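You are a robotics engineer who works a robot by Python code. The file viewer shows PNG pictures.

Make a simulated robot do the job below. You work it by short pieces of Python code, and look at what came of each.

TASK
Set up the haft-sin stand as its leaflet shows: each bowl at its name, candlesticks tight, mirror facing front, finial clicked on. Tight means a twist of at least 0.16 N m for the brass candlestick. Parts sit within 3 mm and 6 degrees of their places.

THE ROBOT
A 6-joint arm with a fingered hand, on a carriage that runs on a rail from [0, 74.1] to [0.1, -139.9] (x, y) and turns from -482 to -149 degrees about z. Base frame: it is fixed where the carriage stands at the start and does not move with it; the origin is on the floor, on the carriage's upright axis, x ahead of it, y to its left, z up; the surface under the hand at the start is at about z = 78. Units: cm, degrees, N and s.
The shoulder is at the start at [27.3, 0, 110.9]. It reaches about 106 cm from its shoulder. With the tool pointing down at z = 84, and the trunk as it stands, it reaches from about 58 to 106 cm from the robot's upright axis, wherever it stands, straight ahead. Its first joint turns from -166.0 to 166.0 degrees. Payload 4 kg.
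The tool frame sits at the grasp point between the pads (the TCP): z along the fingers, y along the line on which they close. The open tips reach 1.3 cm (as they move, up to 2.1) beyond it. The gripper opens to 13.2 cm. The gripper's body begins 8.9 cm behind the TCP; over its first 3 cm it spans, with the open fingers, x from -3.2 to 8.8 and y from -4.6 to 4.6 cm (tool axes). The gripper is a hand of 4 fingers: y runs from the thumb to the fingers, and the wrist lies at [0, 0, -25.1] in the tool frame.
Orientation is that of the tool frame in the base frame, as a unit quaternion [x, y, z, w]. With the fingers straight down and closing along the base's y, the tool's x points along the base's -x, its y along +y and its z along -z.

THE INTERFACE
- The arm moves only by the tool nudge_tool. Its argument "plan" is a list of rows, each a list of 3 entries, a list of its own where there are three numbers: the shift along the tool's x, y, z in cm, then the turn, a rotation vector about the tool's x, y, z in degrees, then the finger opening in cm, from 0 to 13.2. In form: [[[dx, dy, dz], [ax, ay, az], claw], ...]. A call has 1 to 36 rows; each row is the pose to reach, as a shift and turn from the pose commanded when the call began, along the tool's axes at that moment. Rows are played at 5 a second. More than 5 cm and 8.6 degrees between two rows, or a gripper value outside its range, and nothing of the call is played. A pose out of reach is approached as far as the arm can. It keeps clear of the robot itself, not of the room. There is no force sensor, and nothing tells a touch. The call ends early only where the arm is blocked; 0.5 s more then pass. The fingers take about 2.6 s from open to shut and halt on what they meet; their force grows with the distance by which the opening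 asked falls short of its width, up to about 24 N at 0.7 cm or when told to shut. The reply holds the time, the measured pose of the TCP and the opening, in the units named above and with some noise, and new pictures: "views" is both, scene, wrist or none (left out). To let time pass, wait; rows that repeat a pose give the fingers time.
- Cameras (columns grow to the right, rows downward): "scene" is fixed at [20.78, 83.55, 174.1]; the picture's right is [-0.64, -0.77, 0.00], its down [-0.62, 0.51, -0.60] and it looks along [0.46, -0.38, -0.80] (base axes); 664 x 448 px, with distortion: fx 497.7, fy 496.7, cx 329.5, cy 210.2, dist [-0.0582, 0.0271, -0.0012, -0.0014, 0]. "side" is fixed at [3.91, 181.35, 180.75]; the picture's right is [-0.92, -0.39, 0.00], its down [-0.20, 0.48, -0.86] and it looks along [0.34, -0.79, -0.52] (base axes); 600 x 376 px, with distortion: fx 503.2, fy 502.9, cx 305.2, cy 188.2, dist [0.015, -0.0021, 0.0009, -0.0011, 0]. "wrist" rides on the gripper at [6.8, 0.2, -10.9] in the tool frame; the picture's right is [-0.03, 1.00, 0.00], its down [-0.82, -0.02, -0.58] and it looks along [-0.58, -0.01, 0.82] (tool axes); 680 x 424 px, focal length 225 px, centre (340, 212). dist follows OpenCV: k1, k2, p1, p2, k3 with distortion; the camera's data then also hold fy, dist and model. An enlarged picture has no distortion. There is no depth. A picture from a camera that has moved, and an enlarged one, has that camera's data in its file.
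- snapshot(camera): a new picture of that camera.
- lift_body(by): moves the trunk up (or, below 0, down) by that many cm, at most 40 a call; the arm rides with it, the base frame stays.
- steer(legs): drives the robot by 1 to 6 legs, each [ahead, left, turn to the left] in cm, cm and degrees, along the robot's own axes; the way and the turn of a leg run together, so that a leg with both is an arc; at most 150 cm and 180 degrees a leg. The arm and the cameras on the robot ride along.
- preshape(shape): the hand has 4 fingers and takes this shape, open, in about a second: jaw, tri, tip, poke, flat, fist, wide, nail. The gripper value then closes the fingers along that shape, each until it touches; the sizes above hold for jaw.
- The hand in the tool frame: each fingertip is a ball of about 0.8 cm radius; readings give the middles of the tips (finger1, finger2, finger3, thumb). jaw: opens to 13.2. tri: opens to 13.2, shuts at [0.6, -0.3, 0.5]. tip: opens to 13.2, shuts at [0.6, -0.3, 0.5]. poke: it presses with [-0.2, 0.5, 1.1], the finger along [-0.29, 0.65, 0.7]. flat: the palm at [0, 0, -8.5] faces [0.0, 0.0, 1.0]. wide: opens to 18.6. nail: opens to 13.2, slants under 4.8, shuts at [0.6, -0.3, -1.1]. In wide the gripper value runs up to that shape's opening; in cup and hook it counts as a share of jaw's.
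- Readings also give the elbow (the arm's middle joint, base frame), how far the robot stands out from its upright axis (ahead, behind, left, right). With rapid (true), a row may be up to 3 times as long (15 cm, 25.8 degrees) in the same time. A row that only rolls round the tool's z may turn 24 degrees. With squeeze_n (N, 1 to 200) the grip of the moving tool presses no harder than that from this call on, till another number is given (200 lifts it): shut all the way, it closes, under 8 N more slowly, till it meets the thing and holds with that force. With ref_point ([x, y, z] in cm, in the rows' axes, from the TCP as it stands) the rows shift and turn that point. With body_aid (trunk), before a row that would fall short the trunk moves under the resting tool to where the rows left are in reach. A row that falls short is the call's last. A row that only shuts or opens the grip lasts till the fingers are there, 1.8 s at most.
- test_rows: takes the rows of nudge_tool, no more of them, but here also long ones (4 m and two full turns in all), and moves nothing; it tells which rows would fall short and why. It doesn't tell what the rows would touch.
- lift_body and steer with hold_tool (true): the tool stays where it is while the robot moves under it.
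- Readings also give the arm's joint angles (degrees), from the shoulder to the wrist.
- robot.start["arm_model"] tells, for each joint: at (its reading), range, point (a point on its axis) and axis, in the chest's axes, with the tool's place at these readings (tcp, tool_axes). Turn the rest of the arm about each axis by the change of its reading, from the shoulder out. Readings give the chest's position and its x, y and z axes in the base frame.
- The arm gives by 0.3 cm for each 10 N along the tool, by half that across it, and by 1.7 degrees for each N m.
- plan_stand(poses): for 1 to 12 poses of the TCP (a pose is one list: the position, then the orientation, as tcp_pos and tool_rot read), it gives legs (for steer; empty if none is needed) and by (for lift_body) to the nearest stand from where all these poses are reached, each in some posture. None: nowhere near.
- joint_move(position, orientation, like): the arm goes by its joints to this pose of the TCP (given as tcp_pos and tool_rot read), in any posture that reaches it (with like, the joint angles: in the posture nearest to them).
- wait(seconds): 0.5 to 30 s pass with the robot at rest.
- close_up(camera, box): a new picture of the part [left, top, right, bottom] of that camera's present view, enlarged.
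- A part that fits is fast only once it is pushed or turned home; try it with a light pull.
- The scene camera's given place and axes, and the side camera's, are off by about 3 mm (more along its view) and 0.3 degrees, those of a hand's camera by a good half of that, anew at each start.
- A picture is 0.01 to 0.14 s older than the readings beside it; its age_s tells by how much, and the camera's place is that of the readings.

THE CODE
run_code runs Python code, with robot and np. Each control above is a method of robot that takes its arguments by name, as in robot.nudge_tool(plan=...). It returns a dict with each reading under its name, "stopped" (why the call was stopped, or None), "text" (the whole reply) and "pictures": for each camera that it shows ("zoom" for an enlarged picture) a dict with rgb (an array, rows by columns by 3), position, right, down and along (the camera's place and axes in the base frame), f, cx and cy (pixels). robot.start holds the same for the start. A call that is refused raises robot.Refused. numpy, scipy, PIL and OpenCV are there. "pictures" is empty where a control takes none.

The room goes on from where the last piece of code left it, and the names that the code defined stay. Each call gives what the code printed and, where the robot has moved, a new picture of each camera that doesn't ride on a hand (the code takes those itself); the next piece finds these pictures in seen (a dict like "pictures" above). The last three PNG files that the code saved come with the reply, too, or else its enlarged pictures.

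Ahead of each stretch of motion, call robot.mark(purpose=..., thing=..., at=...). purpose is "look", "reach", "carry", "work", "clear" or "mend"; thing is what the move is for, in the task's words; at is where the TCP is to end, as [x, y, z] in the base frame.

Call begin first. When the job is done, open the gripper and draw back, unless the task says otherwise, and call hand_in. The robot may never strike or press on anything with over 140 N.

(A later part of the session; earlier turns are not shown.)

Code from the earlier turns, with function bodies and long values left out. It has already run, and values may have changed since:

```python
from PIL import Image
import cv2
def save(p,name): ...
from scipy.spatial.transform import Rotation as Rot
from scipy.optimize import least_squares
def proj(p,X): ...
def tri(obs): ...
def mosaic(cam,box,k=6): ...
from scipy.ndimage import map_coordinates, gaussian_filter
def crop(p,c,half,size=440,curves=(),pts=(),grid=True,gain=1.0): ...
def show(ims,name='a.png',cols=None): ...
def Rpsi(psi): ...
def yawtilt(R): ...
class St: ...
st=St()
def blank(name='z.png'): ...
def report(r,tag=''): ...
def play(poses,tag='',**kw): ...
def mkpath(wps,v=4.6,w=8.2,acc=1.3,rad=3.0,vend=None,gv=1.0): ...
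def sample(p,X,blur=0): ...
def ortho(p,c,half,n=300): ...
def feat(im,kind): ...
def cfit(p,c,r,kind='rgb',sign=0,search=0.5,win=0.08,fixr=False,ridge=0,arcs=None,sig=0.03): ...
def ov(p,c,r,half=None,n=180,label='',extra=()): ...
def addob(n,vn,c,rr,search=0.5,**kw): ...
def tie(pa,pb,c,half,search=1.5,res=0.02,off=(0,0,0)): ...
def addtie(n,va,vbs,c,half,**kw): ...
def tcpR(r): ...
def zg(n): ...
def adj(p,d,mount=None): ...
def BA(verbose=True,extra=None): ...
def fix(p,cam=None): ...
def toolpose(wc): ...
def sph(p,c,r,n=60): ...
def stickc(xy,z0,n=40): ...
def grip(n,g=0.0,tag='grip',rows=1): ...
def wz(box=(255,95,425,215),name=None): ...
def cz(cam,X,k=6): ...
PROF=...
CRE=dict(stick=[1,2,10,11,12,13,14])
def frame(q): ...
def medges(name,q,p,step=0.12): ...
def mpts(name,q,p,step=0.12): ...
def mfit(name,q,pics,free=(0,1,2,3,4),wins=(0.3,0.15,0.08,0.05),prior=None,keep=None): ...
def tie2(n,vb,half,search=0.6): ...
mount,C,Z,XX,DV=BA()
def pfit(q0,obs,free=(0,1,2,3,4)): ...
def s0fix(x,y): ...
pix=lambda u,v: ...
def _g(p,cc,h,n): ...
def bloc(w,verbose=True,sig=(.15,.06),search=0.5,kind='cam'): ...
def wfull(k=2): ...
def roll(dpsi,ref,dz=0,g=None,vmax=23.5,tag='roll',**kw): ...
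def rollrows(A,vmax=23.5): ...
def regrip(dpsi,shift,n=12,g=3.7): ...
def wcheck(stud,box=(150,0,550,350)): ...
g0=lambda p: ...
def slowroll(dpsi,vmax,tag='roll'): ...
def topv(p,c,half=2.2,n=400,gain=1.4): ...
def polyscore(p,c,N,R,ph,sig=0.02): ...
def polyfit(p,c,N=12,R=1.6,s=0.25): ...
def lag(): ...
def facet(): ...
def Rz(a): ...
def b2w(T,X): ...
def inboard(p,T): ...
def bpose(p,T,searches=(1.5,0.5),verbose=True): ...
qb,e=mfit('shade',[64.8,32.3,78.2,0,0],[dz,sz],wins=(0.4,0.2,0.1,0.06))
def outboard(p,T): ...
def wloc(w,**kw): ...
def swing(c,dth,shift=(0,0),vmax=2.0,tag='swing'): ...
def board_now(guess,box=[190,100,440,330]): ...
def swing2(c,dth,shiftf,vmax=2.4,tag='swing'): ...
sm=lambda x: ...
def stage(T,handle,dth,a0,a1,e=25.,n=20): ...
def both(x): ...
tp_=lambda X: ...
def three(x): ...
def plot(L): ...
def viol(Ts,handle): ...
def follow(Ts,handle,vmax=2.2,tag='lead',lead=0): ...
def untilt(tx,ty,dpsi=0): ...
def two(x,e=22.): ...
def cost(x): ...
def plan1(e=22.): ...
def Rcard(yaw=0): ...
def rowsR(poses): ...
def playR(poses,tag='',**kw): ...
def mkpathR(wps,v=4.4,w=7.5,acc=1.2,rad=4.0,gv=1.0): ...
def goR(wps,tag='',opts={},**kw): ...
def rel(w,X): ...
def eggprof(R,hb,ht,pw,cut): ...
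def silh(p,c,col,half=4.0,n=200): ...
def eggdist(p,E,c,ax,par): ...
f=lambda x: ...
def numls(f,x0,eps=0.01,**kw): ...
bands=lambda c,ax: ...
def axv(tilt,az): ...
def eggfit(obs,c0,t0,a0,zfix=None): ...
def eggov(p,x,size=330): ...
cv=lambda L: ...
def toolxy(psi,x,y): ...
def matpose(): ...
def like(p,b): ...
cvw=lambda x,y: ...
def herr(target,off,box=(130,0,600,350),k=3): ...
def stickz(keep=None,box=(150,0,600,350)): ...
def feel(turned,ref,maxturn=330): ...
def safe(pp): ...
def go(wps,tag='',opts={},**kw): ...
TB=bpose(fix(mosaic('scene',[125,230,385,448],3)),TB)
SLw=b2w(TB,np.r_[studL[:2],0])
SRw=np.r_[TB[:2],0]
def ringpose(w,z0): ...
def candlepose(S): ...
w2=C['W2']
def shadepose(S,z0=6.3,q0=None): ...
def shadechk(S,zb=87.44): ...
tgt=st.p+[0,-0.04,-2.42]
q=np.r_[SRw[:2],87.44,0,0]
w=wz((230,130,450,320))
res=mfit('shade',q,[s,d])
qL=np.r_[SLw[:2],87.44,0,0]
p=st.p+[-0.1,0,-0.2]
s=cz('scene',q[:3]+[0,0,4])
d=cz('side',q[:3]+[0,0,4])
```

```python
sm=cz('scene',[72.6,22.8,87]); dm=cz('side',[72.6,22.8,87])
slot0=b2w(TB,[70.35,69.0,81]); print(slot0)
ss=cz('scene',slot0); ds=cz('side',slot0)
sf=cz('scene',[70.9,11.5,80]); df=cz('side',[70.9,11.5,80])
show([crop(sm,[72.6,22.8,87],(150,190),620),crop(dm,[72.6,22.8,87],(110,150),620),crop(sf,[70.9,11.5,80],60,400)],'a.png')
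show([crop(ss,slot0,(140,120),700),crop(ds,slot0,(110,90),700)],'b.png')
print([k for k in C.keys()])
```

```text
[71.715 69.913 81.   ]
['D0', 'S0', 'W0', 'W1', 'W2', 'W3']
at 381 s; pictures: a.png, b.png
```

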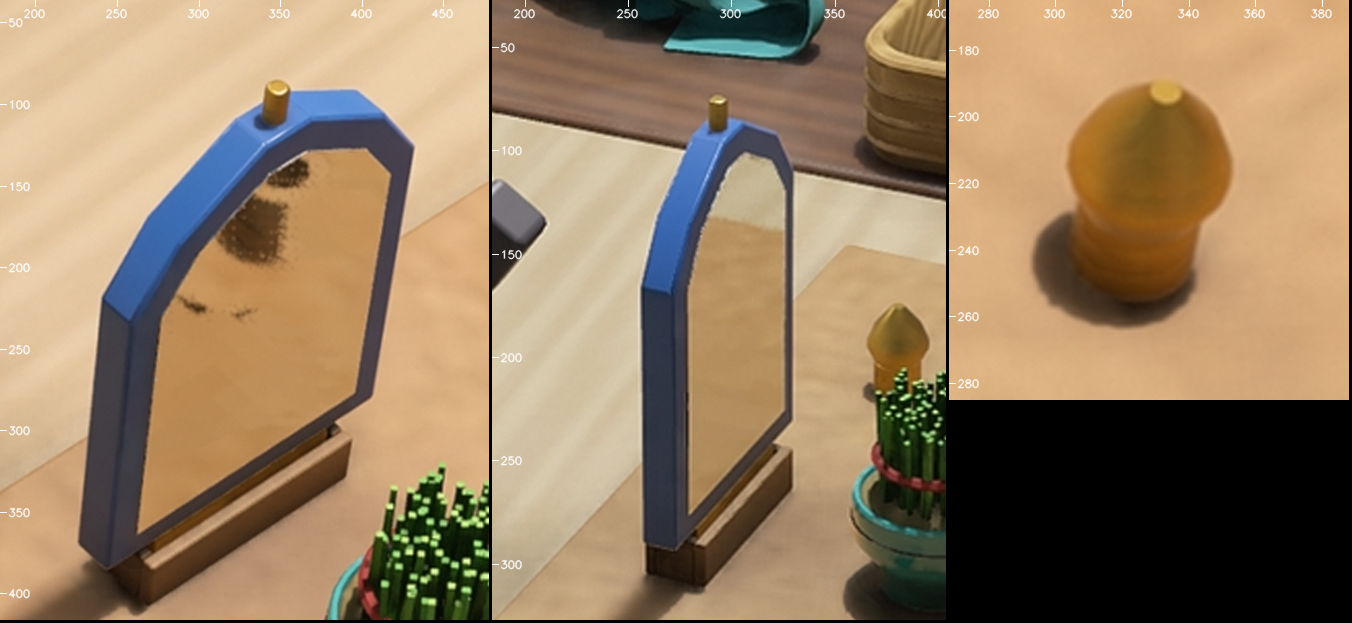

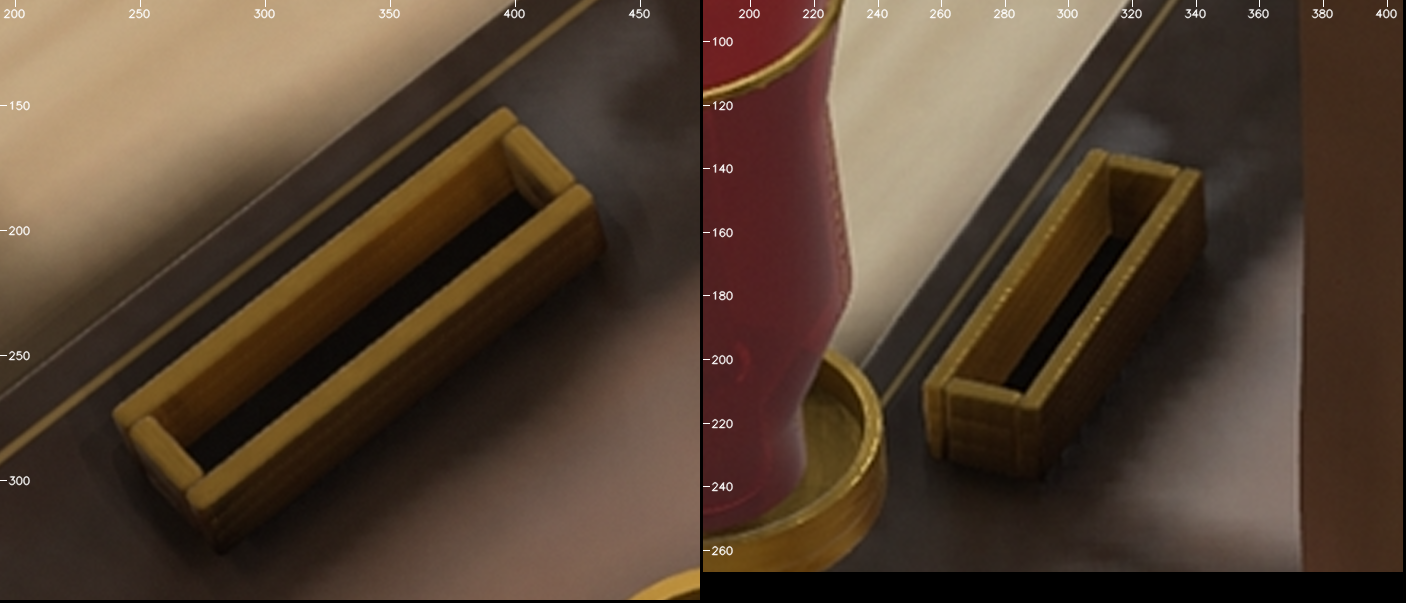

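```python
def T2(a,b,p1=None,p2=None):
    X,e=tri([(p1,*a),(p2,*b)]); return X.round(2),e.round(2)
for a,b in [((238.5,272),(254,208)),((398,150),(308,133)),((432.5,187.5),(343,141)),((275,312),(291,215))]:
    print('slot',T2(a,b,ss,ds))
for n,a,b in [('peg top',(349,90),(294,75)),('peg bot',(345.5,112),(293.5,89)),('shL front',(259,233),(271.5,169)),('shL back',(241.5,217),(256,166)),('botL front',(245,385),(273,292)),('botL back',(226.5,368),(258,289)),('shR front',(432,126),(330,112)),('botR front',(406.5,280),(329.5,230)),('holder FL top',(272,386),(288,291)),('holder FR top',(394,306),(330,244)),('holder FL bot',(268,407),(288,311))]:
    print(n,T2(a,b,sm,dm))
show([crop(sm,(270,370),45,600,gain=1.5),crop(sm,(385,295),45,600,gain=1.5),crop(dm,(285,285),35,600,gain=1.5),crop(dm,(320,240),35,600,gain=1.5)],'a.png',cols=2)
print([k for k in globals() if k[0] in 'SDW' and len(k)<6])
```

```text
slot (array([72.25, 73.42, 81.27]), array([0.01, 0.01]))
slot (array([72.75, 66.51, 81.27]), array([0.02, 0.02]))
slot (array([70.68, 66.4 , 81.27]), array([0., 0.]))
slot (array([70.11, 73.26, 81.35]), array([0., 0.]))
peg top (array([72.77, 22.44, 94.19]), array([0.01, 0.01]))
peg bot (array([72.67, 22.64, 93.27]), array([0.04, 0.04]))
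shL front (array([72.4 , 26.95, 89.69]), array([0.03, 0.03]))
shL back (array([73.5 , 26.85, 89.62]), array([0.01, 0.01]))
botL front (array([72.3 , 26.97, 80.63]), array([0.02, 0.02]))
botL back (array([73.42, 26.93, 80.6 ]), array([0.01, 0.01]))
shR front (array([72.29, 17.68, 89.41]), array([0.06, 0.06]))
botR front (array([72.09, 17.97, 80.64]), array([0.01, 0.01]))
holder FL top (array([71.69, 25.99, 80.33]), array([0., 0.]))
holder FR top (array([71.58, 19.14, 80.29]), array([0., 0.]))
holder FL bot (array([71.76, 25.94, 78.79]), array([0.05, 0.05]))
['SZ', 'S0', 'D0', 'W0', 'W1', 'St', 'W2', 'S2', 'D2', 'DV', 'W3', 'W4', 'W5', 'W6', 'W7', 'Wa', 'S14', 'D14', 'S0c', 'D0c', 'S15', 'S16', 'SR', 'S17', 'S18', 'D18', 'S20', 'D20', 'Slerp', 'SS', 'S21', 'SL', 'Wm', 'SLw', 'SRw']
at 381 s; pictures: a.png
```

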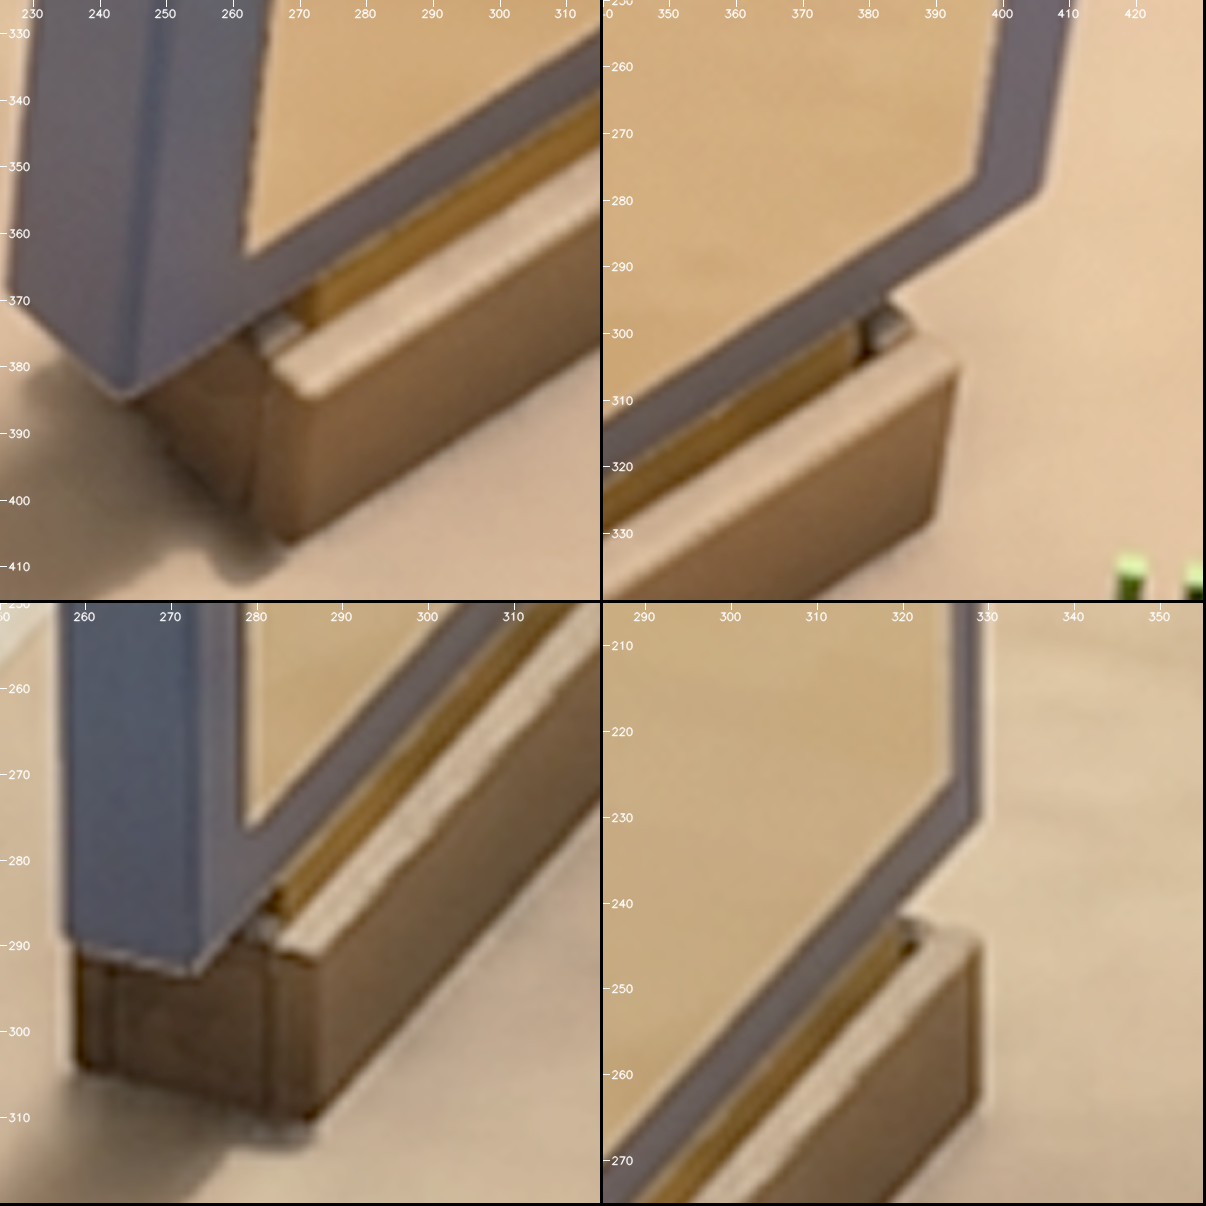

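```python
for k in ['S0c','D0c','S21','W0','W1','W2','W3','W4','W5','W6','W7']:
    p=globals()[k]
    try: print(k,p['rgb'].shape,np.round(p['position'],1),round(p['f']))
    except Exception as e: print(k,e)
wl=fix(mosaic('wrist',[150,250,530,424],3))
im=np.rot90(wl['rgb'],2)
Image.fromarray(im).save('a.png')
dl=mosaic('side',[160,105,260,240],6)
Image.fromarray(dl['rgb']).resize((dl['rgb'].shape[1]*3//2,dl['rgb'].shape[0]*3//2),Image.LANCZOS).save('b.png')
sl=mosaic('scene',[125,40,335,250],6)
Image.fromarray(sl['rgb']).save('c.png')
```

```text
S0c (2091, 2446, 3) [ 20.8  83.3 174.3] 2925
D0c (1141, 1200, 3) [  4.  181.5 180.6] 3019
S21 (1399, 1661, 3) [ 20.8  83.3 174.3] 1957
W0 (1450, 2250, 3) [ 54.6  10.4 118.9] 1126
W1 (1450, 2250, 3) [ 54.5  10.3 118.9] 1126
W2 (1080, 2240, 3) [ 72.1  16.  102.3] 901
W3 (1400, 1880, 3) [ 70.2  48.7 103.5] 901
W4 (1050, 1200, 3) [70.  48.6 93.6] 676
W5 (1050, 1200, 3) [70.1 48.8 93. ] 676
W6 (1050, 1200, 3) [70.1 48.6 92.6] 676
W7 (1050, 1200, 3) [73.4 49.6 92.5] 676
at 381 s; pictures: a.png, b.png, c.png
```

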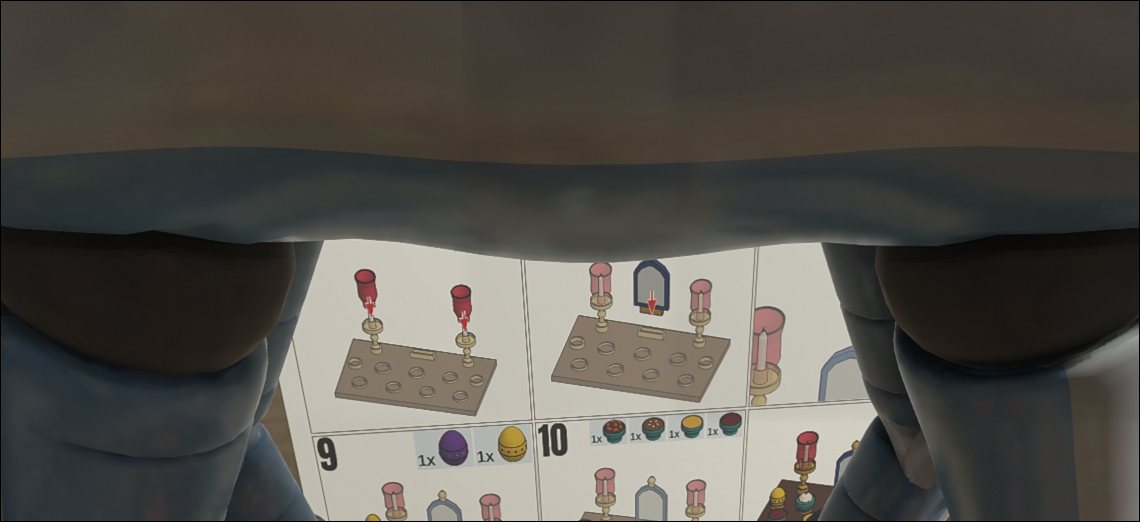

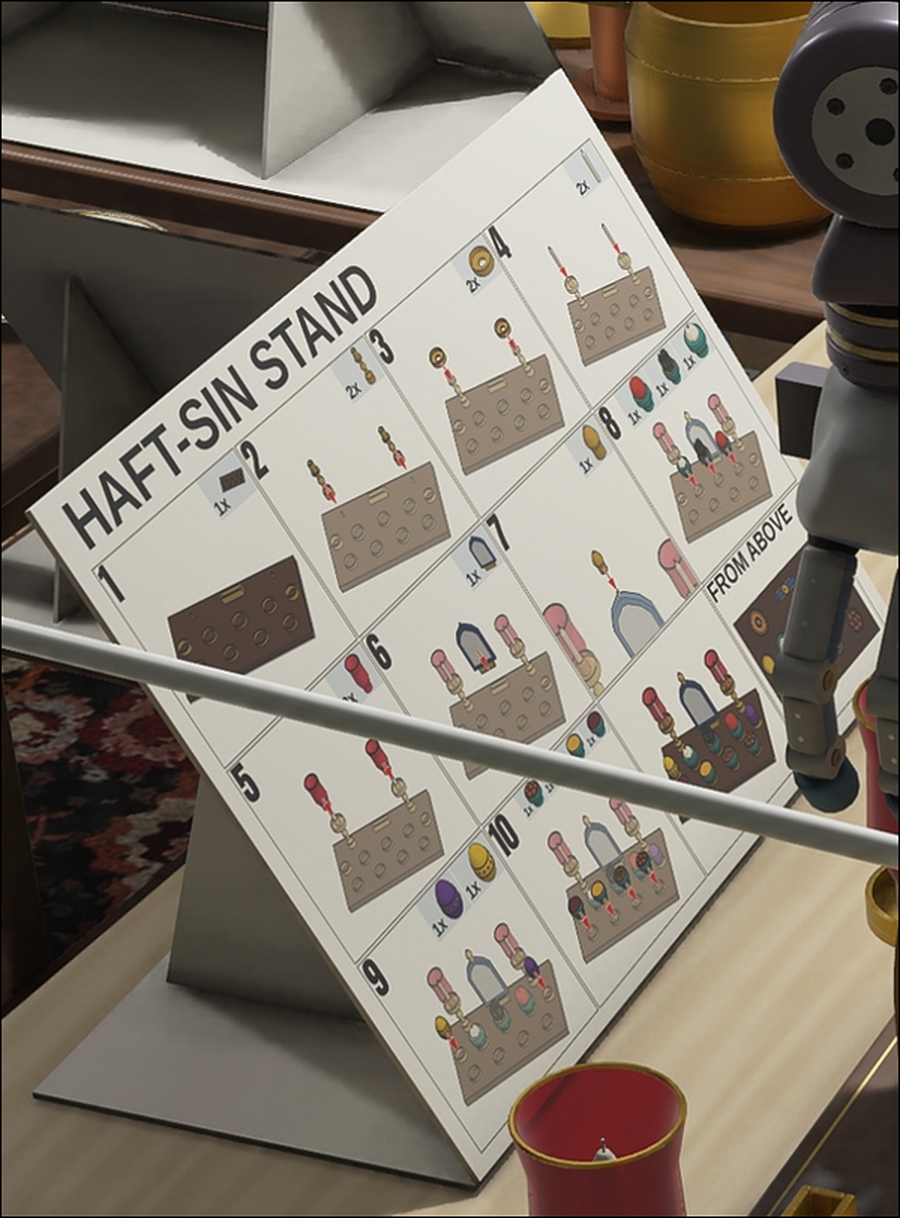

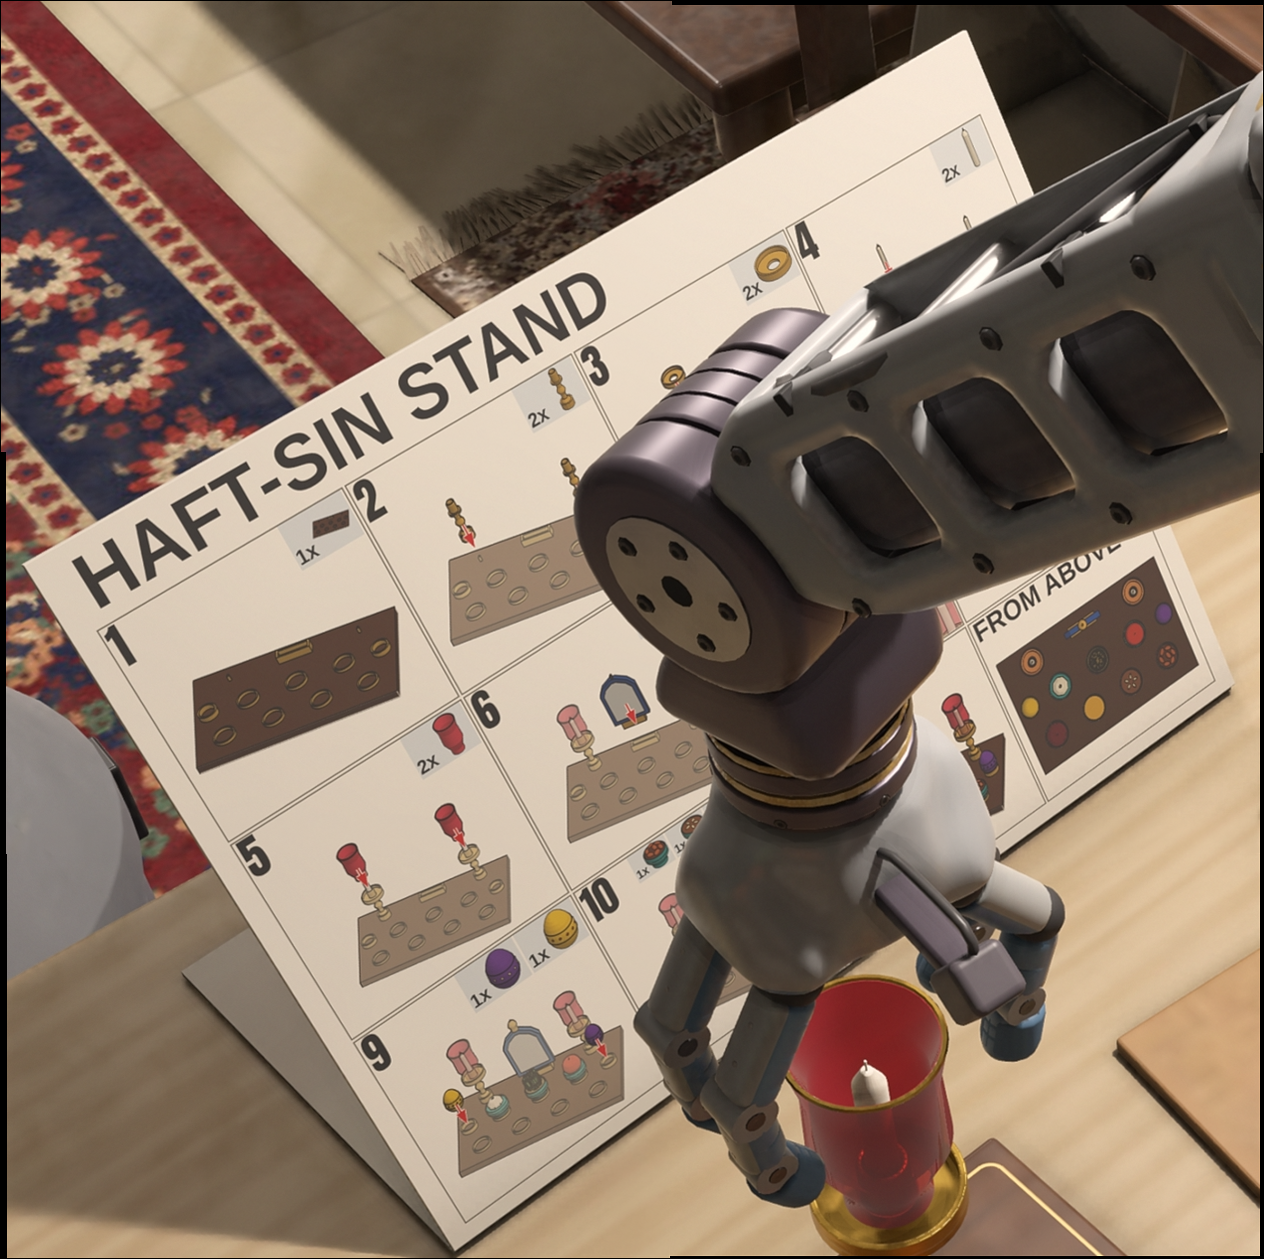

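```python
MC=np.array([72.82,22.45]); psiM=-91.0
robot.mark(purpose='reach',thing='mirror',at=[MC[0],MC[1],90.3])
r=go([(72.1,56.3,102.5,0,7.0),(MC[0],MC[1],101,psiM,4.2),(MC[0],MC[1],90.3,psiM,4.2,2.6)],'to mirror',rad=[3.0,3.5])
w=wfull(2); save(w,'a.png'); print(st.last['fingertips'])
sm2=cz('scene',[72.6,22.8,87]); dm2=cz('side',[72.6,22.8,87])
show([crop(sm2,[72.6,22.8,87],(150,190),620),crop(dm2,[72.6,22.8,87],(110,150),620)],'b.png')
```

```text
to mirror t 385.2 tcp [73.01 22.57 90.3 ] err [0.19 0.12 0.  ] dpsi 0.35 tilt [-0.16 -0.32] gap 4.17 j7 -14.4 
[[1.87, 2.91, 0.52], [-1.82, 2.9, 0.5], [-1.8, -2.88, 0.5], [1.75, -2.91, 0.47]]
at 385 s; pictures: scene, side, a.png, b.png
```

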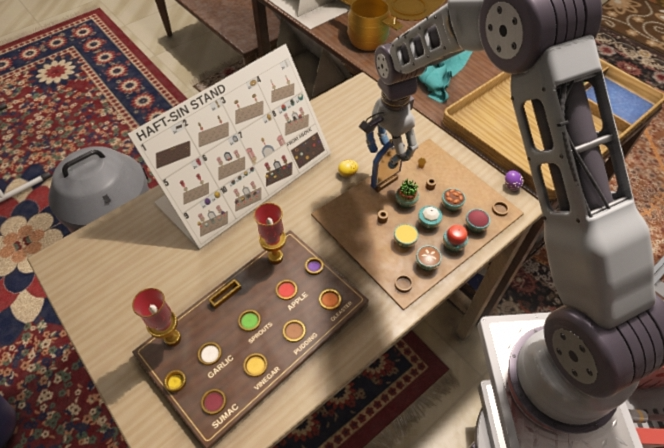

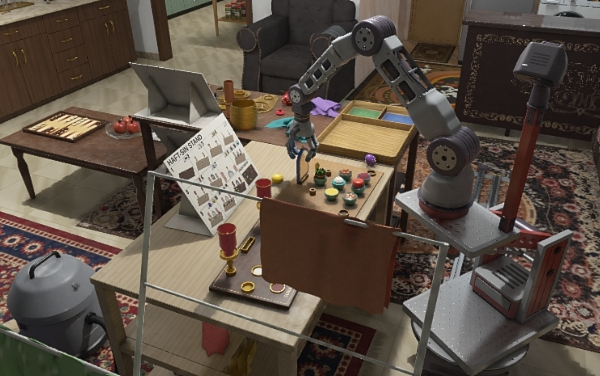

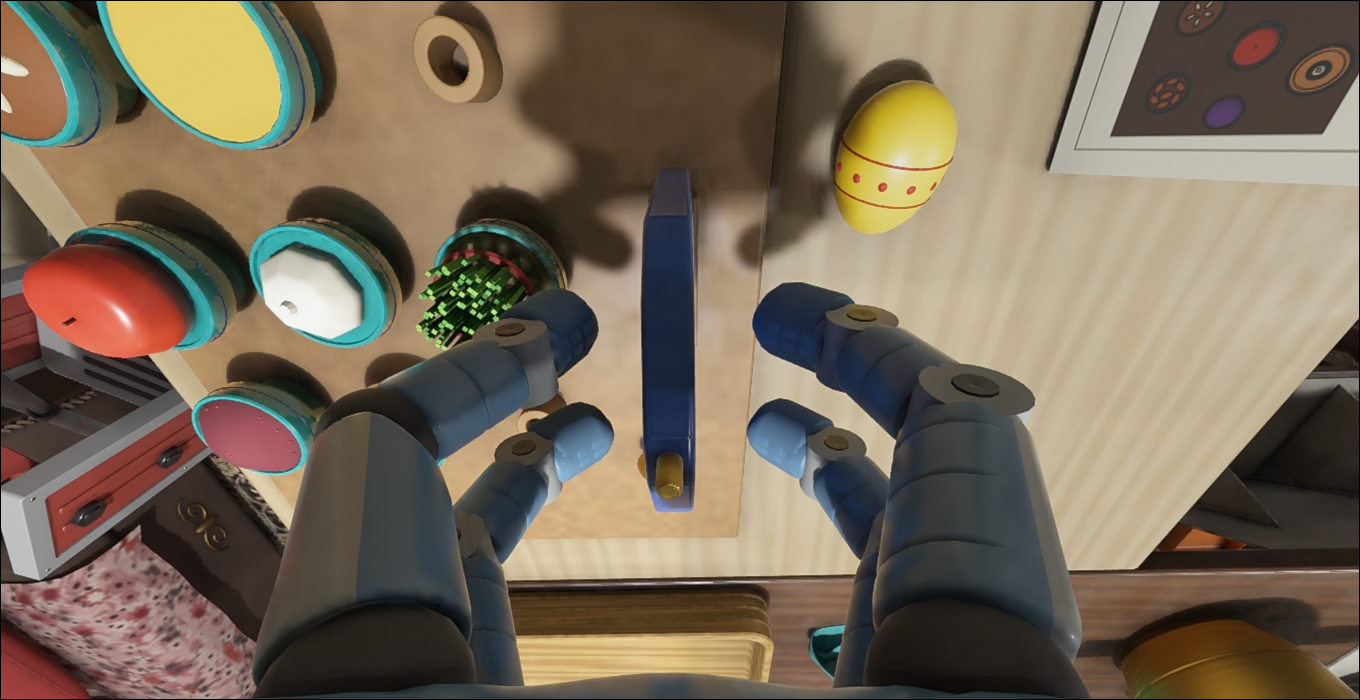

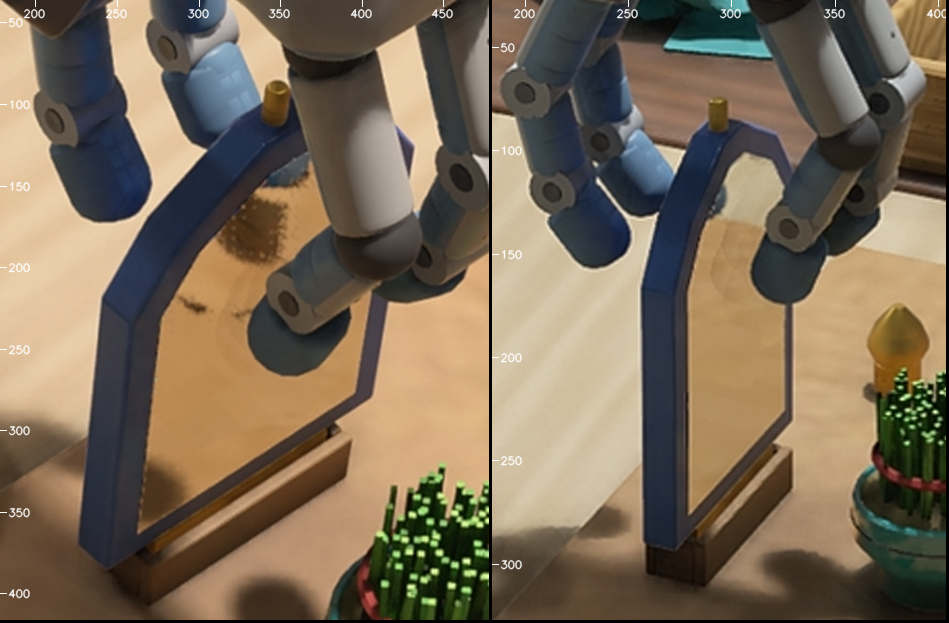

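```python
WM=fix(mosaic('wrist',[0,0,520,300],4))
Segg=cz('scene',[82,27,80]); Degg=cz('side',[82,27,80])
def prism(out,t0,t1):
    """outline (u,h) ccw; local axes: x=thickness(back +), y=u, z=h. returns edges with the normals of both faces"""
    out=np.array(out,float); n=len(out); E=[]
    N=[]
    for i in range(n):
        d=out[(i+1)%n]-out[i]; v=np.array([0,d[1],-d[0]]); N.append(v/np.linalg.norm(v))
    for i in range(n):
        a,b=out[i],out[(i+1)%n]
        E.append((np.r_[t0,a],np.r_[t0,b],N[i],np.array([-1.,0,0])))
        E.append((np.r_[t1,a],np.r_[t1,b],N[i],np.array([1.,0,0])))
        E.append((np.r_[t0,a],np.r_[t1,a],N[i],N[i-1]))
    return E
def pose6(q): return Rot.from_euler('xyz',[q[4],q[5],q[3]],degrees=True)   # q: x,y,z,yaw,rollx,pitchy
def vis(E,q,p,sil=False):
    R=pose6(q); cam=R.inv().apply(np.array(p['position'])-q[:3]); o=[]
    for i,(a,b,n1,n2) in enumerate(E):
        if n1 is None: 
            if n2 is None or (cam-a)@n2>0: o.append(i)
            continue
        f1,f2=(cam-a)@n1>0,(cam-a)@n2>0
        if (f1!=f2) or (not sil and f1): o.append(i)
    return o
def epts(E,q,p,step=0.2,sil=False):
    R=pose6(q); o=[]
    for i in vis(E,q,p,sil):
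        a,b=E[i][:2]; n=max(2,int(np.linalg.norm(b-a)/step)); o.append(a+(b-a)*np.linspace(0,1,n)[:,None])
    return R.apply(np.vstack(o))+q[:3]
def efit(model,q,pics,free,wins=(0.25,0.12,0.06),prior=None,keep=None,sil=True):
    q=np.array(q,float); free=list(free)
    for win in wins:
        obs=[]; E=model(q); R=pose6(q)
        for ip,p in enumerate(pics):
            idx=[];ts=[]
            for i in vis(E,q,p,sil):
                L=np.linalg.norm(E[i][1]-E[i][0]); m=min(0.3,0.2/L); t=np.linspace(m,1-m,max(2,int(L/0.15))); idx+=[i]*len(t); ts+=list(t)
            idx=np.array(idx); ts=np.array(ts)[:,None]; A=np.array([e[0] for e in E]); B=np.array([e[1] for e in E])
            Pl=A[idx]*(1-ts)+B[idx]*ts
            if keep is not None: m=keep(Pl,ip); idx,ts,Pl=idx[m],ts[m],Pl[m]
            X=R.apply(Pl)+q[:3]; uv=proj(p,X); t=proj(p,X+0.01*R.apply(B[idx]-A[idx]))-uv; t/=np.linalg.norm(t,axis=1)[:,None]; n=np.stack([-t[:,1],t[:,0]],1)
            sc=p['f']/((X-p['position'])@p['along']); H,W=p['rgb'].shape[:2]
            off=np.linspace(-1,1,81)*(win+0.12); G=uv[:,None,:]+n[:,None,:]*(off[None,:]*sc[:,None])[...,None]
            F=sum(np.sqrt(cv2.remap(p['rgb'],(G[...,0]+k*t[:,:1]).astype(np.float32),(G[...,1]+k*t[:,1:]).astype(np.float32),cv2.INTER_CUBIC).astype(np.float32)+12) for k in(-1.5,0,1.5))/3
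            sg=max(0.8,1.0/(np.median(sc)*(off[1]-off[0]))); g=np.linalg.norm(gaussian_filter(F,(0,sg,0),order=(0,1,0)),axis=-1)
            g=g*(np.abs(off)<=win)*(1-0.4*(off/win)**2); k=g.argmax(1); wt=np.minimum(g.max(1)/(np.median(g.max(1))+1e-9),1)*(uv[:,0]>3)*(uv[:,0]<W-3)*(uv[:,1]>3)*(uv[:,1]<H-3)
            obs.append((p,idx,ts,n,G[np.arange(len(k)),k],wt,sc))
        def f(x):
            qq=q.copy(); qq[free]=x; R=pose6(qq); E=model(qq); A=np.array([e[0] for e in E]); B=np.array([e[1] for e in E])
            o=[((proj(p,R.apply(A[idx]*(1-ts)+B[idx]*ts)+qq[:3])-G)*n).sum(1)/sc*wt for p,idx,ts,n,G,wt,sc in obs]
            if prior is not None: o.append((qq-prior[0])/prior[1]*0.1)
            return np.concatenate(o)
        s=least_squares(f,q[free],loss='cauchy',f_scale=win/4); q[free]=s.x
    return q,float(np.median(np.abs(s.fun)))
def mirE(q):
    w,hs,u1,h1,u2,h2,ha,t=q[6:14] if len(q)>6 else MIRP
    return prism([(-w,0),(w,0),(w,hs),(u1,h1),(u2,h2),(0,ha),(-u2,h2),(-u1,h1),(-w,hs)],-t,t)
q0=np.array([72.8,22.45,80.6,-1.1,0,0, 4.5,9.0,3.5,10.7,1.3,12.3,12.7,0.58])
qm,e=efit(mirE,q0,[sm,dm],range(14),wins=(0.35,0.2,0.1,0.06)); print(qm.round(2),e)
show([crop(sm,[72.6,22.8,87],(150,190),620,curves=[epts(mirE(qm),qm,sm)]),crop(dm,[72.6,22.8,87],(110,150),620,curves=[epts(mirE(qm),qm,dm)]),crop(WM,[72.8,23.5,90],(200,400),620,curves=[epts(mirE(qm),qm,WM)],gain=1.5)],'a.png')
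print(toolpose(WM)[0])
```

```text
[72.78 22.49 80.09 -0.68  0.42  0.33  4.54  9.59  3.34 11.41  0.81 12.93 13.07  0.58] 0.003717059097443982
[72.975 22.504 90.239]
at 385 s; pictures: a.png
```

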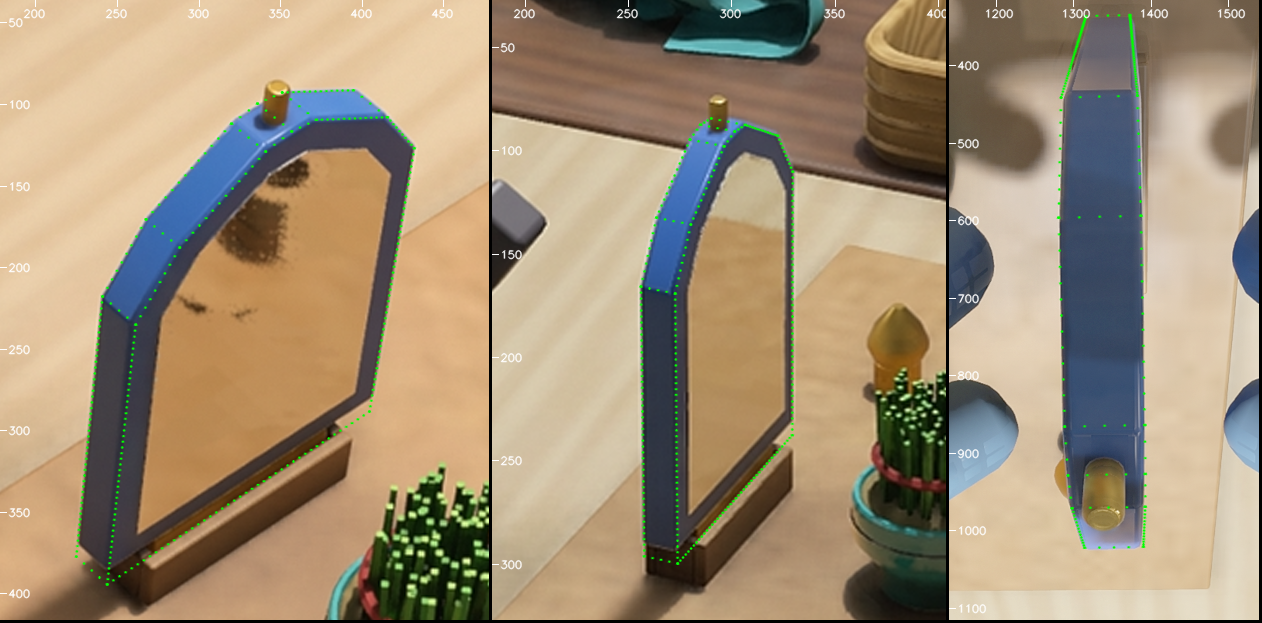

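```python
q1=qm.copy(); q1[2]=80.6; q1[[7,9,11,12]]-=0.51
qm,e=efit(mirE,q1,[sm,dm],range(14),wins=(0.1,0.06)); print(qm.round(2),e)
MIRP=qm[6:].copy()
qw,e=efit(mirE,qm[:6],[WM],range(6),wins=(0.15,0.08,0.05),prior=(qm[:6],np.array([1,1,1,3,3,3]))); print(qw.round(2),e)
c=pose6(qw).apply([0,0,9.2])+qw[:3]; t=rel(WM,c); t[2]=st.p[2]; print(c,t)
play([(t,psiM,3.4)],'centre')
grip(12)
wg=wz((283,60,396,280))
qg,e=efit(mirE,qw,[wg],range(6),wins=(0.2,0.1,0.05),prior=(qw,np.array([1,1,1,3,3,3]))); print(qg.round(2),e,toolpose(wg)[0])
show([crop(wg,[72.8,23.5,90],(300,300),620,curves=[epts(mirE(qg),qg,wg)],gain=1.5)],'a.png')
```

```text
[72.8  22.44 80.57 -0.78  0.07  0.13  4.54  9.12  3.34 10.95  0.69 12.55 12.6   0.57] 0.0033056230918854547
[72.84 22.47 80.67 -1.2  -0.39 -0.03] 0.004016880310765927
[72.839 22.531 89.871] [72.684 22.477 90.3  ]
centre t 385.9 tcp [72.78 22.58 90.3 ] err [0.096 0.103 0.   ] dpsi 0.35 tilt [-0.16 -0.32] gap 3.31 j7 -14.4 
grip t 387.7 tcp [72.77 22.6  90.27] err [ 0.086  0.123 -0.03 ] dpsi 0.35 tilt [-0.16 -0.32] gap 0.76 j7 -14.5 
[[1.79, 1.26, 0.48], [-1.82, 1.26, 0.48], [-1.89, -1.15, 0.48], [1.8, -0.99, 0.52]]
[72.68 22.31 80.55 -1.51 -0.27  0.48] 0.0023565339106481117 [72.643 22.376 90.22 ]
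at 388 s; pictures: scene, side, a.png
```

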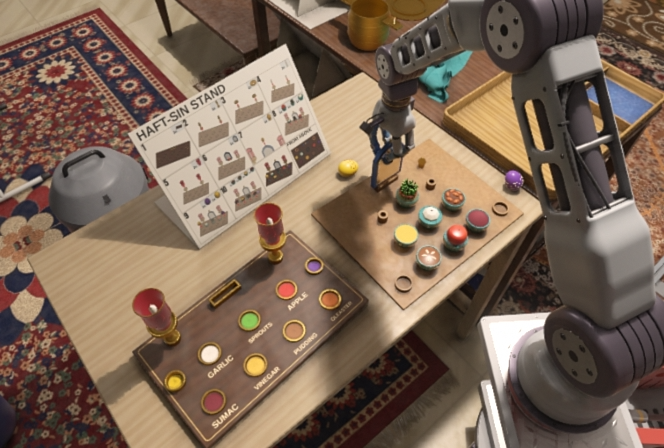

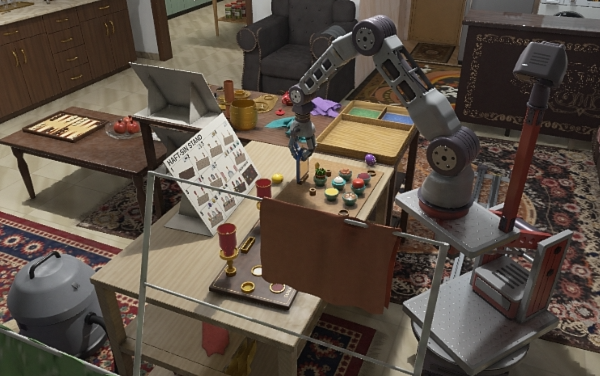

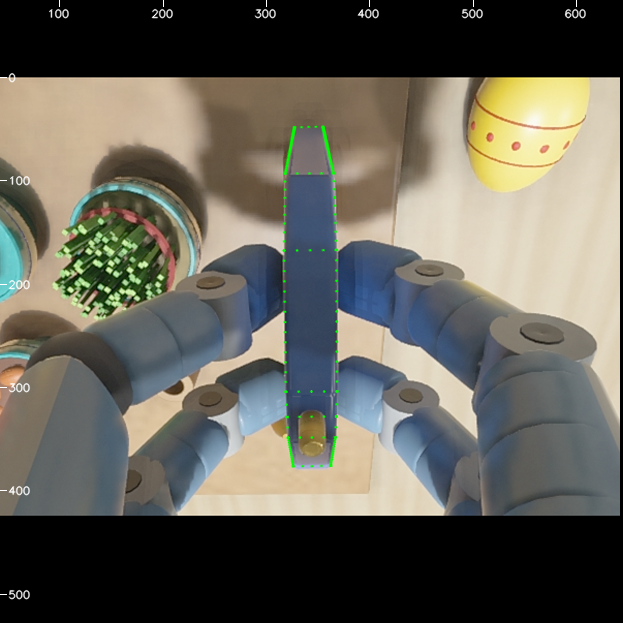

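```python
SLOT=np.array([71.45,69.90,81.25])
robot.mark(purpose='carry',thing='mirror',at=[SLOT[0],SLOT[1],91.3])
p=st.p.copy()
r=go([(p[0],p[1],93.0,psiM,0,1.0),(p[0],p[1],100,psiM,0,2.5),(66.0,48,100.5,-88,0,3.6),(66.0,65.5,100.5,-86,0,3.6),(SLOT[0],SLOT[1],99.5,-85.4,0,2.2),(SLOT[0],SLOT[1],93.8,-85.4,0,1.6)],'carry mirror',rad=[0.5,4,5,3,2.5],acc=0.9)
print(st.last['fingertips'])
def slotE(q):
    a,b,wl,h=q[6:10] if len(q)>6 else SLP
    E=[]
    # outer box and inner cavity; z=0 at the top
    for (A,B,sg) in((a,b,1),(a-wl,b-wl,-1)):
        cs=[(-A,-B),(A,-B),(A,B),(-A,B)]; ns=[(0,-1,0),(1,0,0),(0,1,0),(-1,0,0)]
        for i in range(4):
            E.append((np.r_[cs[i],0],np.r_[cs[(i+1)%4],0],sg*np.array(ns[i],float),np.array([0,0,1.])))
            if sg>0: E.append((np.r_[cs[i],-h],np.r_[cs[i],0],np.array(ns[i],float),np.array(ns[i-1],float)))
    return E
qs,e=efit(slotE,[71.45,69.9,81.25,4.45,0,0,1.05,3.45,0.4,1.5],[ss,ds],[0,1,2,3,6,7,8],wins=(0.15,0.08,0.05),sil=False); print('slot',qs.round(3),e); SLP=qs[6:].copy()
X=[SLOT[0],SLOT[1],87]
s=fix(mosaic('scene',[180,215,275,320],6)); d=cz('side',X); wg=wz((283,60,396,280))
q0=np.r_[SLOT[:2],84.1,4.45,0,0]
qa,e=efit(mirE,q0,[s,d],range(6),wins=(0.4,0.2,0.1,0.06),keep=lambda P,i:P[:,2]<8.5,prior=(q0,np.array([1,1,1,3,3,3]))); print('mirror',qa.round(2),e)
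show([crop(s,X,(170,230),700,curves=[epts(mirE(qa),qa,s),epts(slotE(qs),qs,s)],gain=1.3),crop(d,X,(110,150),700,curves=[epts(mirE(qa),qa,d),epts(slotE(qs),qs,d)],gain=1.3)],'a.png')
```

```text
carry mirror t 393.2 tcp [71.63 69.95 93.77] err [ 0.18  0.05 -0.03] dpsi -0.06 tilt [-0.08 -0.08] gap 0.68 j7 25.2 
[[1.79, 1.26, 0.48], [-1.76, 1.18, 0.51], [-1.79, -1.02, 0.51], [1.78, -0.89, 0.54]]
slot [71.474 69.934 81.289  4.475  0.     0.     1.056  3.452  0.392  1.5  ] 0.003446372182922293
mirror [71.72 69.68 84.01  3.31 -0.3   0.25] 0.003322664410133916
at 393 s; pictures: scene, side, a.png
```

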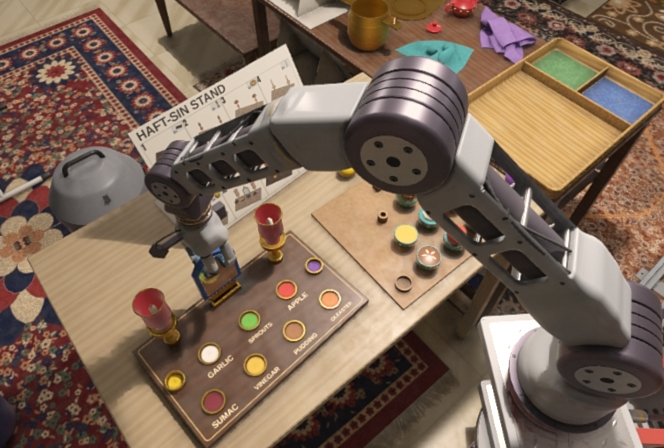

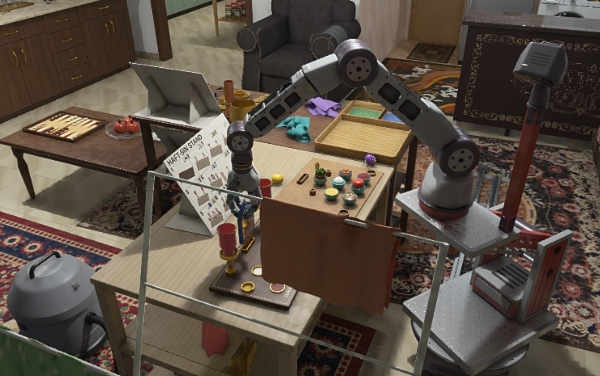

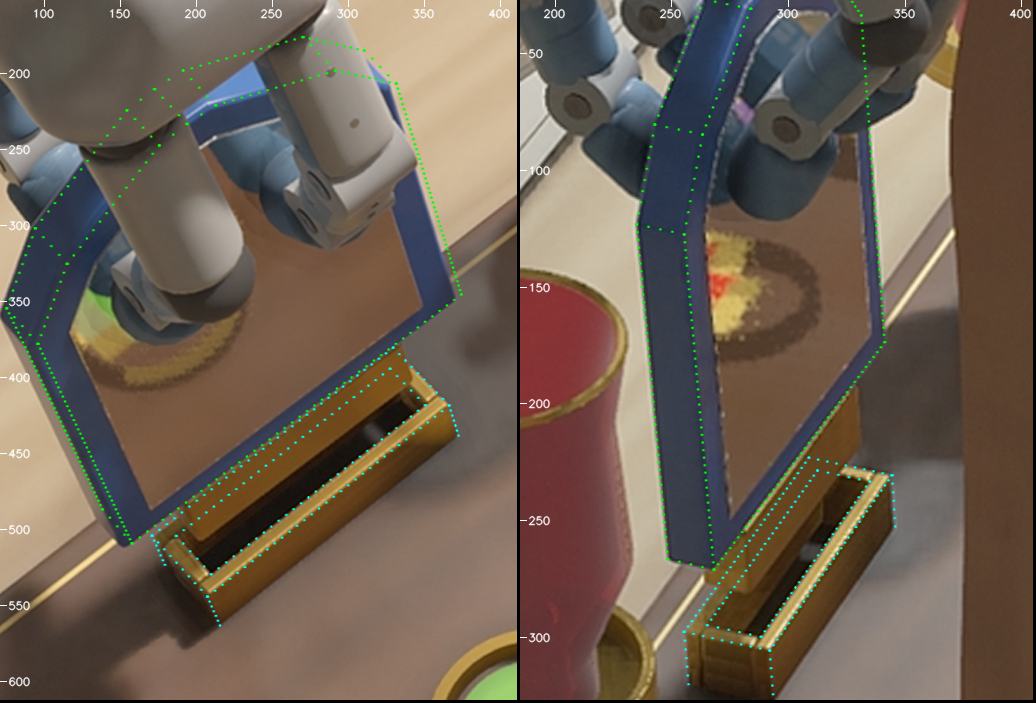

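```python
def mirT(q):
    tl,tt,th=q[6:9] if len(q)>6 else TABP
    E=mirE(q[:6])
    Tb=prism([(-tl,-th),(tl,-th),(tl,-0.6),(-tl,-0.6)],-tt,tt)
    return E+[e for e in Tb if not(e[0][2]>-0.7 and e[1][2]>-0.7)]
for dy in(0.1,0.3):
    q0=np.r_[71.65,69.8+dy,84.05,4.0,0,0,2.9,0.5,1.8]
    qa,e=efit(mirT,q0,[s,d],range(9),wins=(0.25,0.12,0.06),keep=lambda P,i:P[:,2]<8.5,prior=(q0,np.array([1,1,1,3,3,3,1,1,1]))); print('mirror',qa.round(2),e)
wf=wfull(2); wl=wloc(wf); wgl=like(wg,wl)
q0=np.r_[71.65,69.9,84.05,4.0,0,0]
qb,e=efit(mirE,q0,[wgl],range(6),wins=(0.2,0.1,0.05),prior=(q0,np.array([1,1,1,3,3,3]))); print('wrist',qb.round(2),e,toolpose(wl)[0])
qc,e=efit(mirE,qa[:6],[s,d,wgl],range(6),wins=(0.15,0.08,0.05),keep=lambda P,i:(P[:,2]<8.5)|(i==2)); print('all',qc.round(2),e)
show([crop(s,(270,470),(130,110),700,curves=[epts(mirT(qa),qa,s)],gain=1.3),crop(d,(300,245),(60,75),700,curves=[epts(mirT(qa),qa,d)],gain=1.3)],'a.png')
w2=like(wz((290,50,390,130)),wl)
show([crop(w2,(340,212),(300,210),900,curves=[epts(mirE(qc),qc,w2),epts(slotE(qs),qs,w2)],gain=1.5)],'b.png')
```

```text
mirror [71.57 69.92 84.24  3.33 -0.16  0.3   2.98  0.59  1.86] 0.003967729330079687
Traceback (most recent call last):
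  File "code139", line 8, in <module>
    qa,e=efit(mirT,q0,[s,d],range(9),wins=(0.25,0.12,0.06),keep=lambda P,i:P[:,2]<8.5,prior=(q0,np.array([1,1,1,3,3,3,1,1,1]))); print('mirror',qa.round(2),e)
         ~~~~^^^^^^^^^^^^^^^^^^^^^^^^^^^^^^^^^^^^^^^^^^^^^^^^^^^^^^^^^^^^^^^^^^^^^^^^^^^^^^^^^^^^^^^^^^^^^^^^^^^^^^^^^^^^^^^^^^
  File "code136", line 53, in efit
    s=least_squares(f,q[free],loss='cauchy',f_scale=win/4); q[free]=s.x
  File "code136", line 50, in f
    o=[((proj(p,R.apply(A[idx]*(1-ts)+B[idx]*ts)+qq[:3])-G)*n).sum(1)/sc*wt for p,idx,ts,n,G,wt,sc in obs]
                        ~^^^^^
IndexError: index 27 is out of bounds for axis 0 with size 27
at 393 s; pictures: none, as the robot has not moved
```

```python
def mirT(q):
    tl,tt,th=q[6:9] if len(q)>6 else TABP
    E=mirE(q[:6])
    Tb=prism([(-tl,-th),(tl,-th),(tl,-0.8),(-tl,-0.8)],-tt,tt)
    return E+[Tb[i] for i in(0,1,2,3,4,5,9,10)]
for dy,dz in((0.1,0),(0.2,-0.1)):
    q0=np.r_[71.6,69.8+dy,84.15+dz,4.0,0,0,2.95,0.55,1.8]
    qa,e=efit(mirT,q0,[s,d],range(9),wins=(0.15,0.1,0.06),keep=lambda P,i:P[:,2]<8.5,prior=(q0,np.array([1,1,1,3,3,3,.3,.3,.3]))); print('mirror',qa.round(2),e)
wf=wfull(2); wl=wloc(wf); wgl=like(wg,wl)
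q0=np.r_[71.6,69.9,84.1,4.0,0,0]
qb,e=efit(mirE,q0,[wgl],range(6),wins=(0.2,0.1,0.05),prior=(q0,np.array([1,1,1,3,3,3]))); print('wrist',qb.round(2),e,toolpose(wl)[0])
qc,e=efit(mirE,qa[:6],[s,d,wgl],range(6),wins=(0.15,0.08,0.05),keep=lambda P,i:(P[:,2]<8.5)|(i==2)); print('all',qc.round(2),e)
show([crop(s,(270,470),(130,110),700,curves=[epts(mirT(qa),qa,s)],gain=1.3),crop(d,(300,245),(60,75),700,curves=[epts(mirT(qa),qa,d)],gain=1.3)],'a.png')
w2=like(wz((290,50,390,130)),wl)
show([crop(w2,(340,212),(300,210),900,curves=[epts(mirE(qc),qc,w2),epts(slotE(qs),qs,w2)],gain=1.5)],'b.png')
```

```text
mirror [71.57 69.92 84.24  3.33 -0.16  0.29  2.98  0.59  1.86] 0.003701272110399933
mirror [71.57 69.92 84.24  3.33 -0.17  0.3   2.98  0.59  1.86] 0.004174912081537677
bloc n 22 d [ 0.098  0.047 -0.028  0.008 -0.01   0.04 ] sd [0.029 0.032 0.029] rms 0.004
wrist [71.61 69.96 84.26  3.11  0.75  0.38] 0.006417039754379754 [71.539 70.031 93.876]
all [71.59 69.92 84.22  3.12 -0.02  0.48] 0.006792451267322443
at 393 s; pictures: a.png, b.png
```

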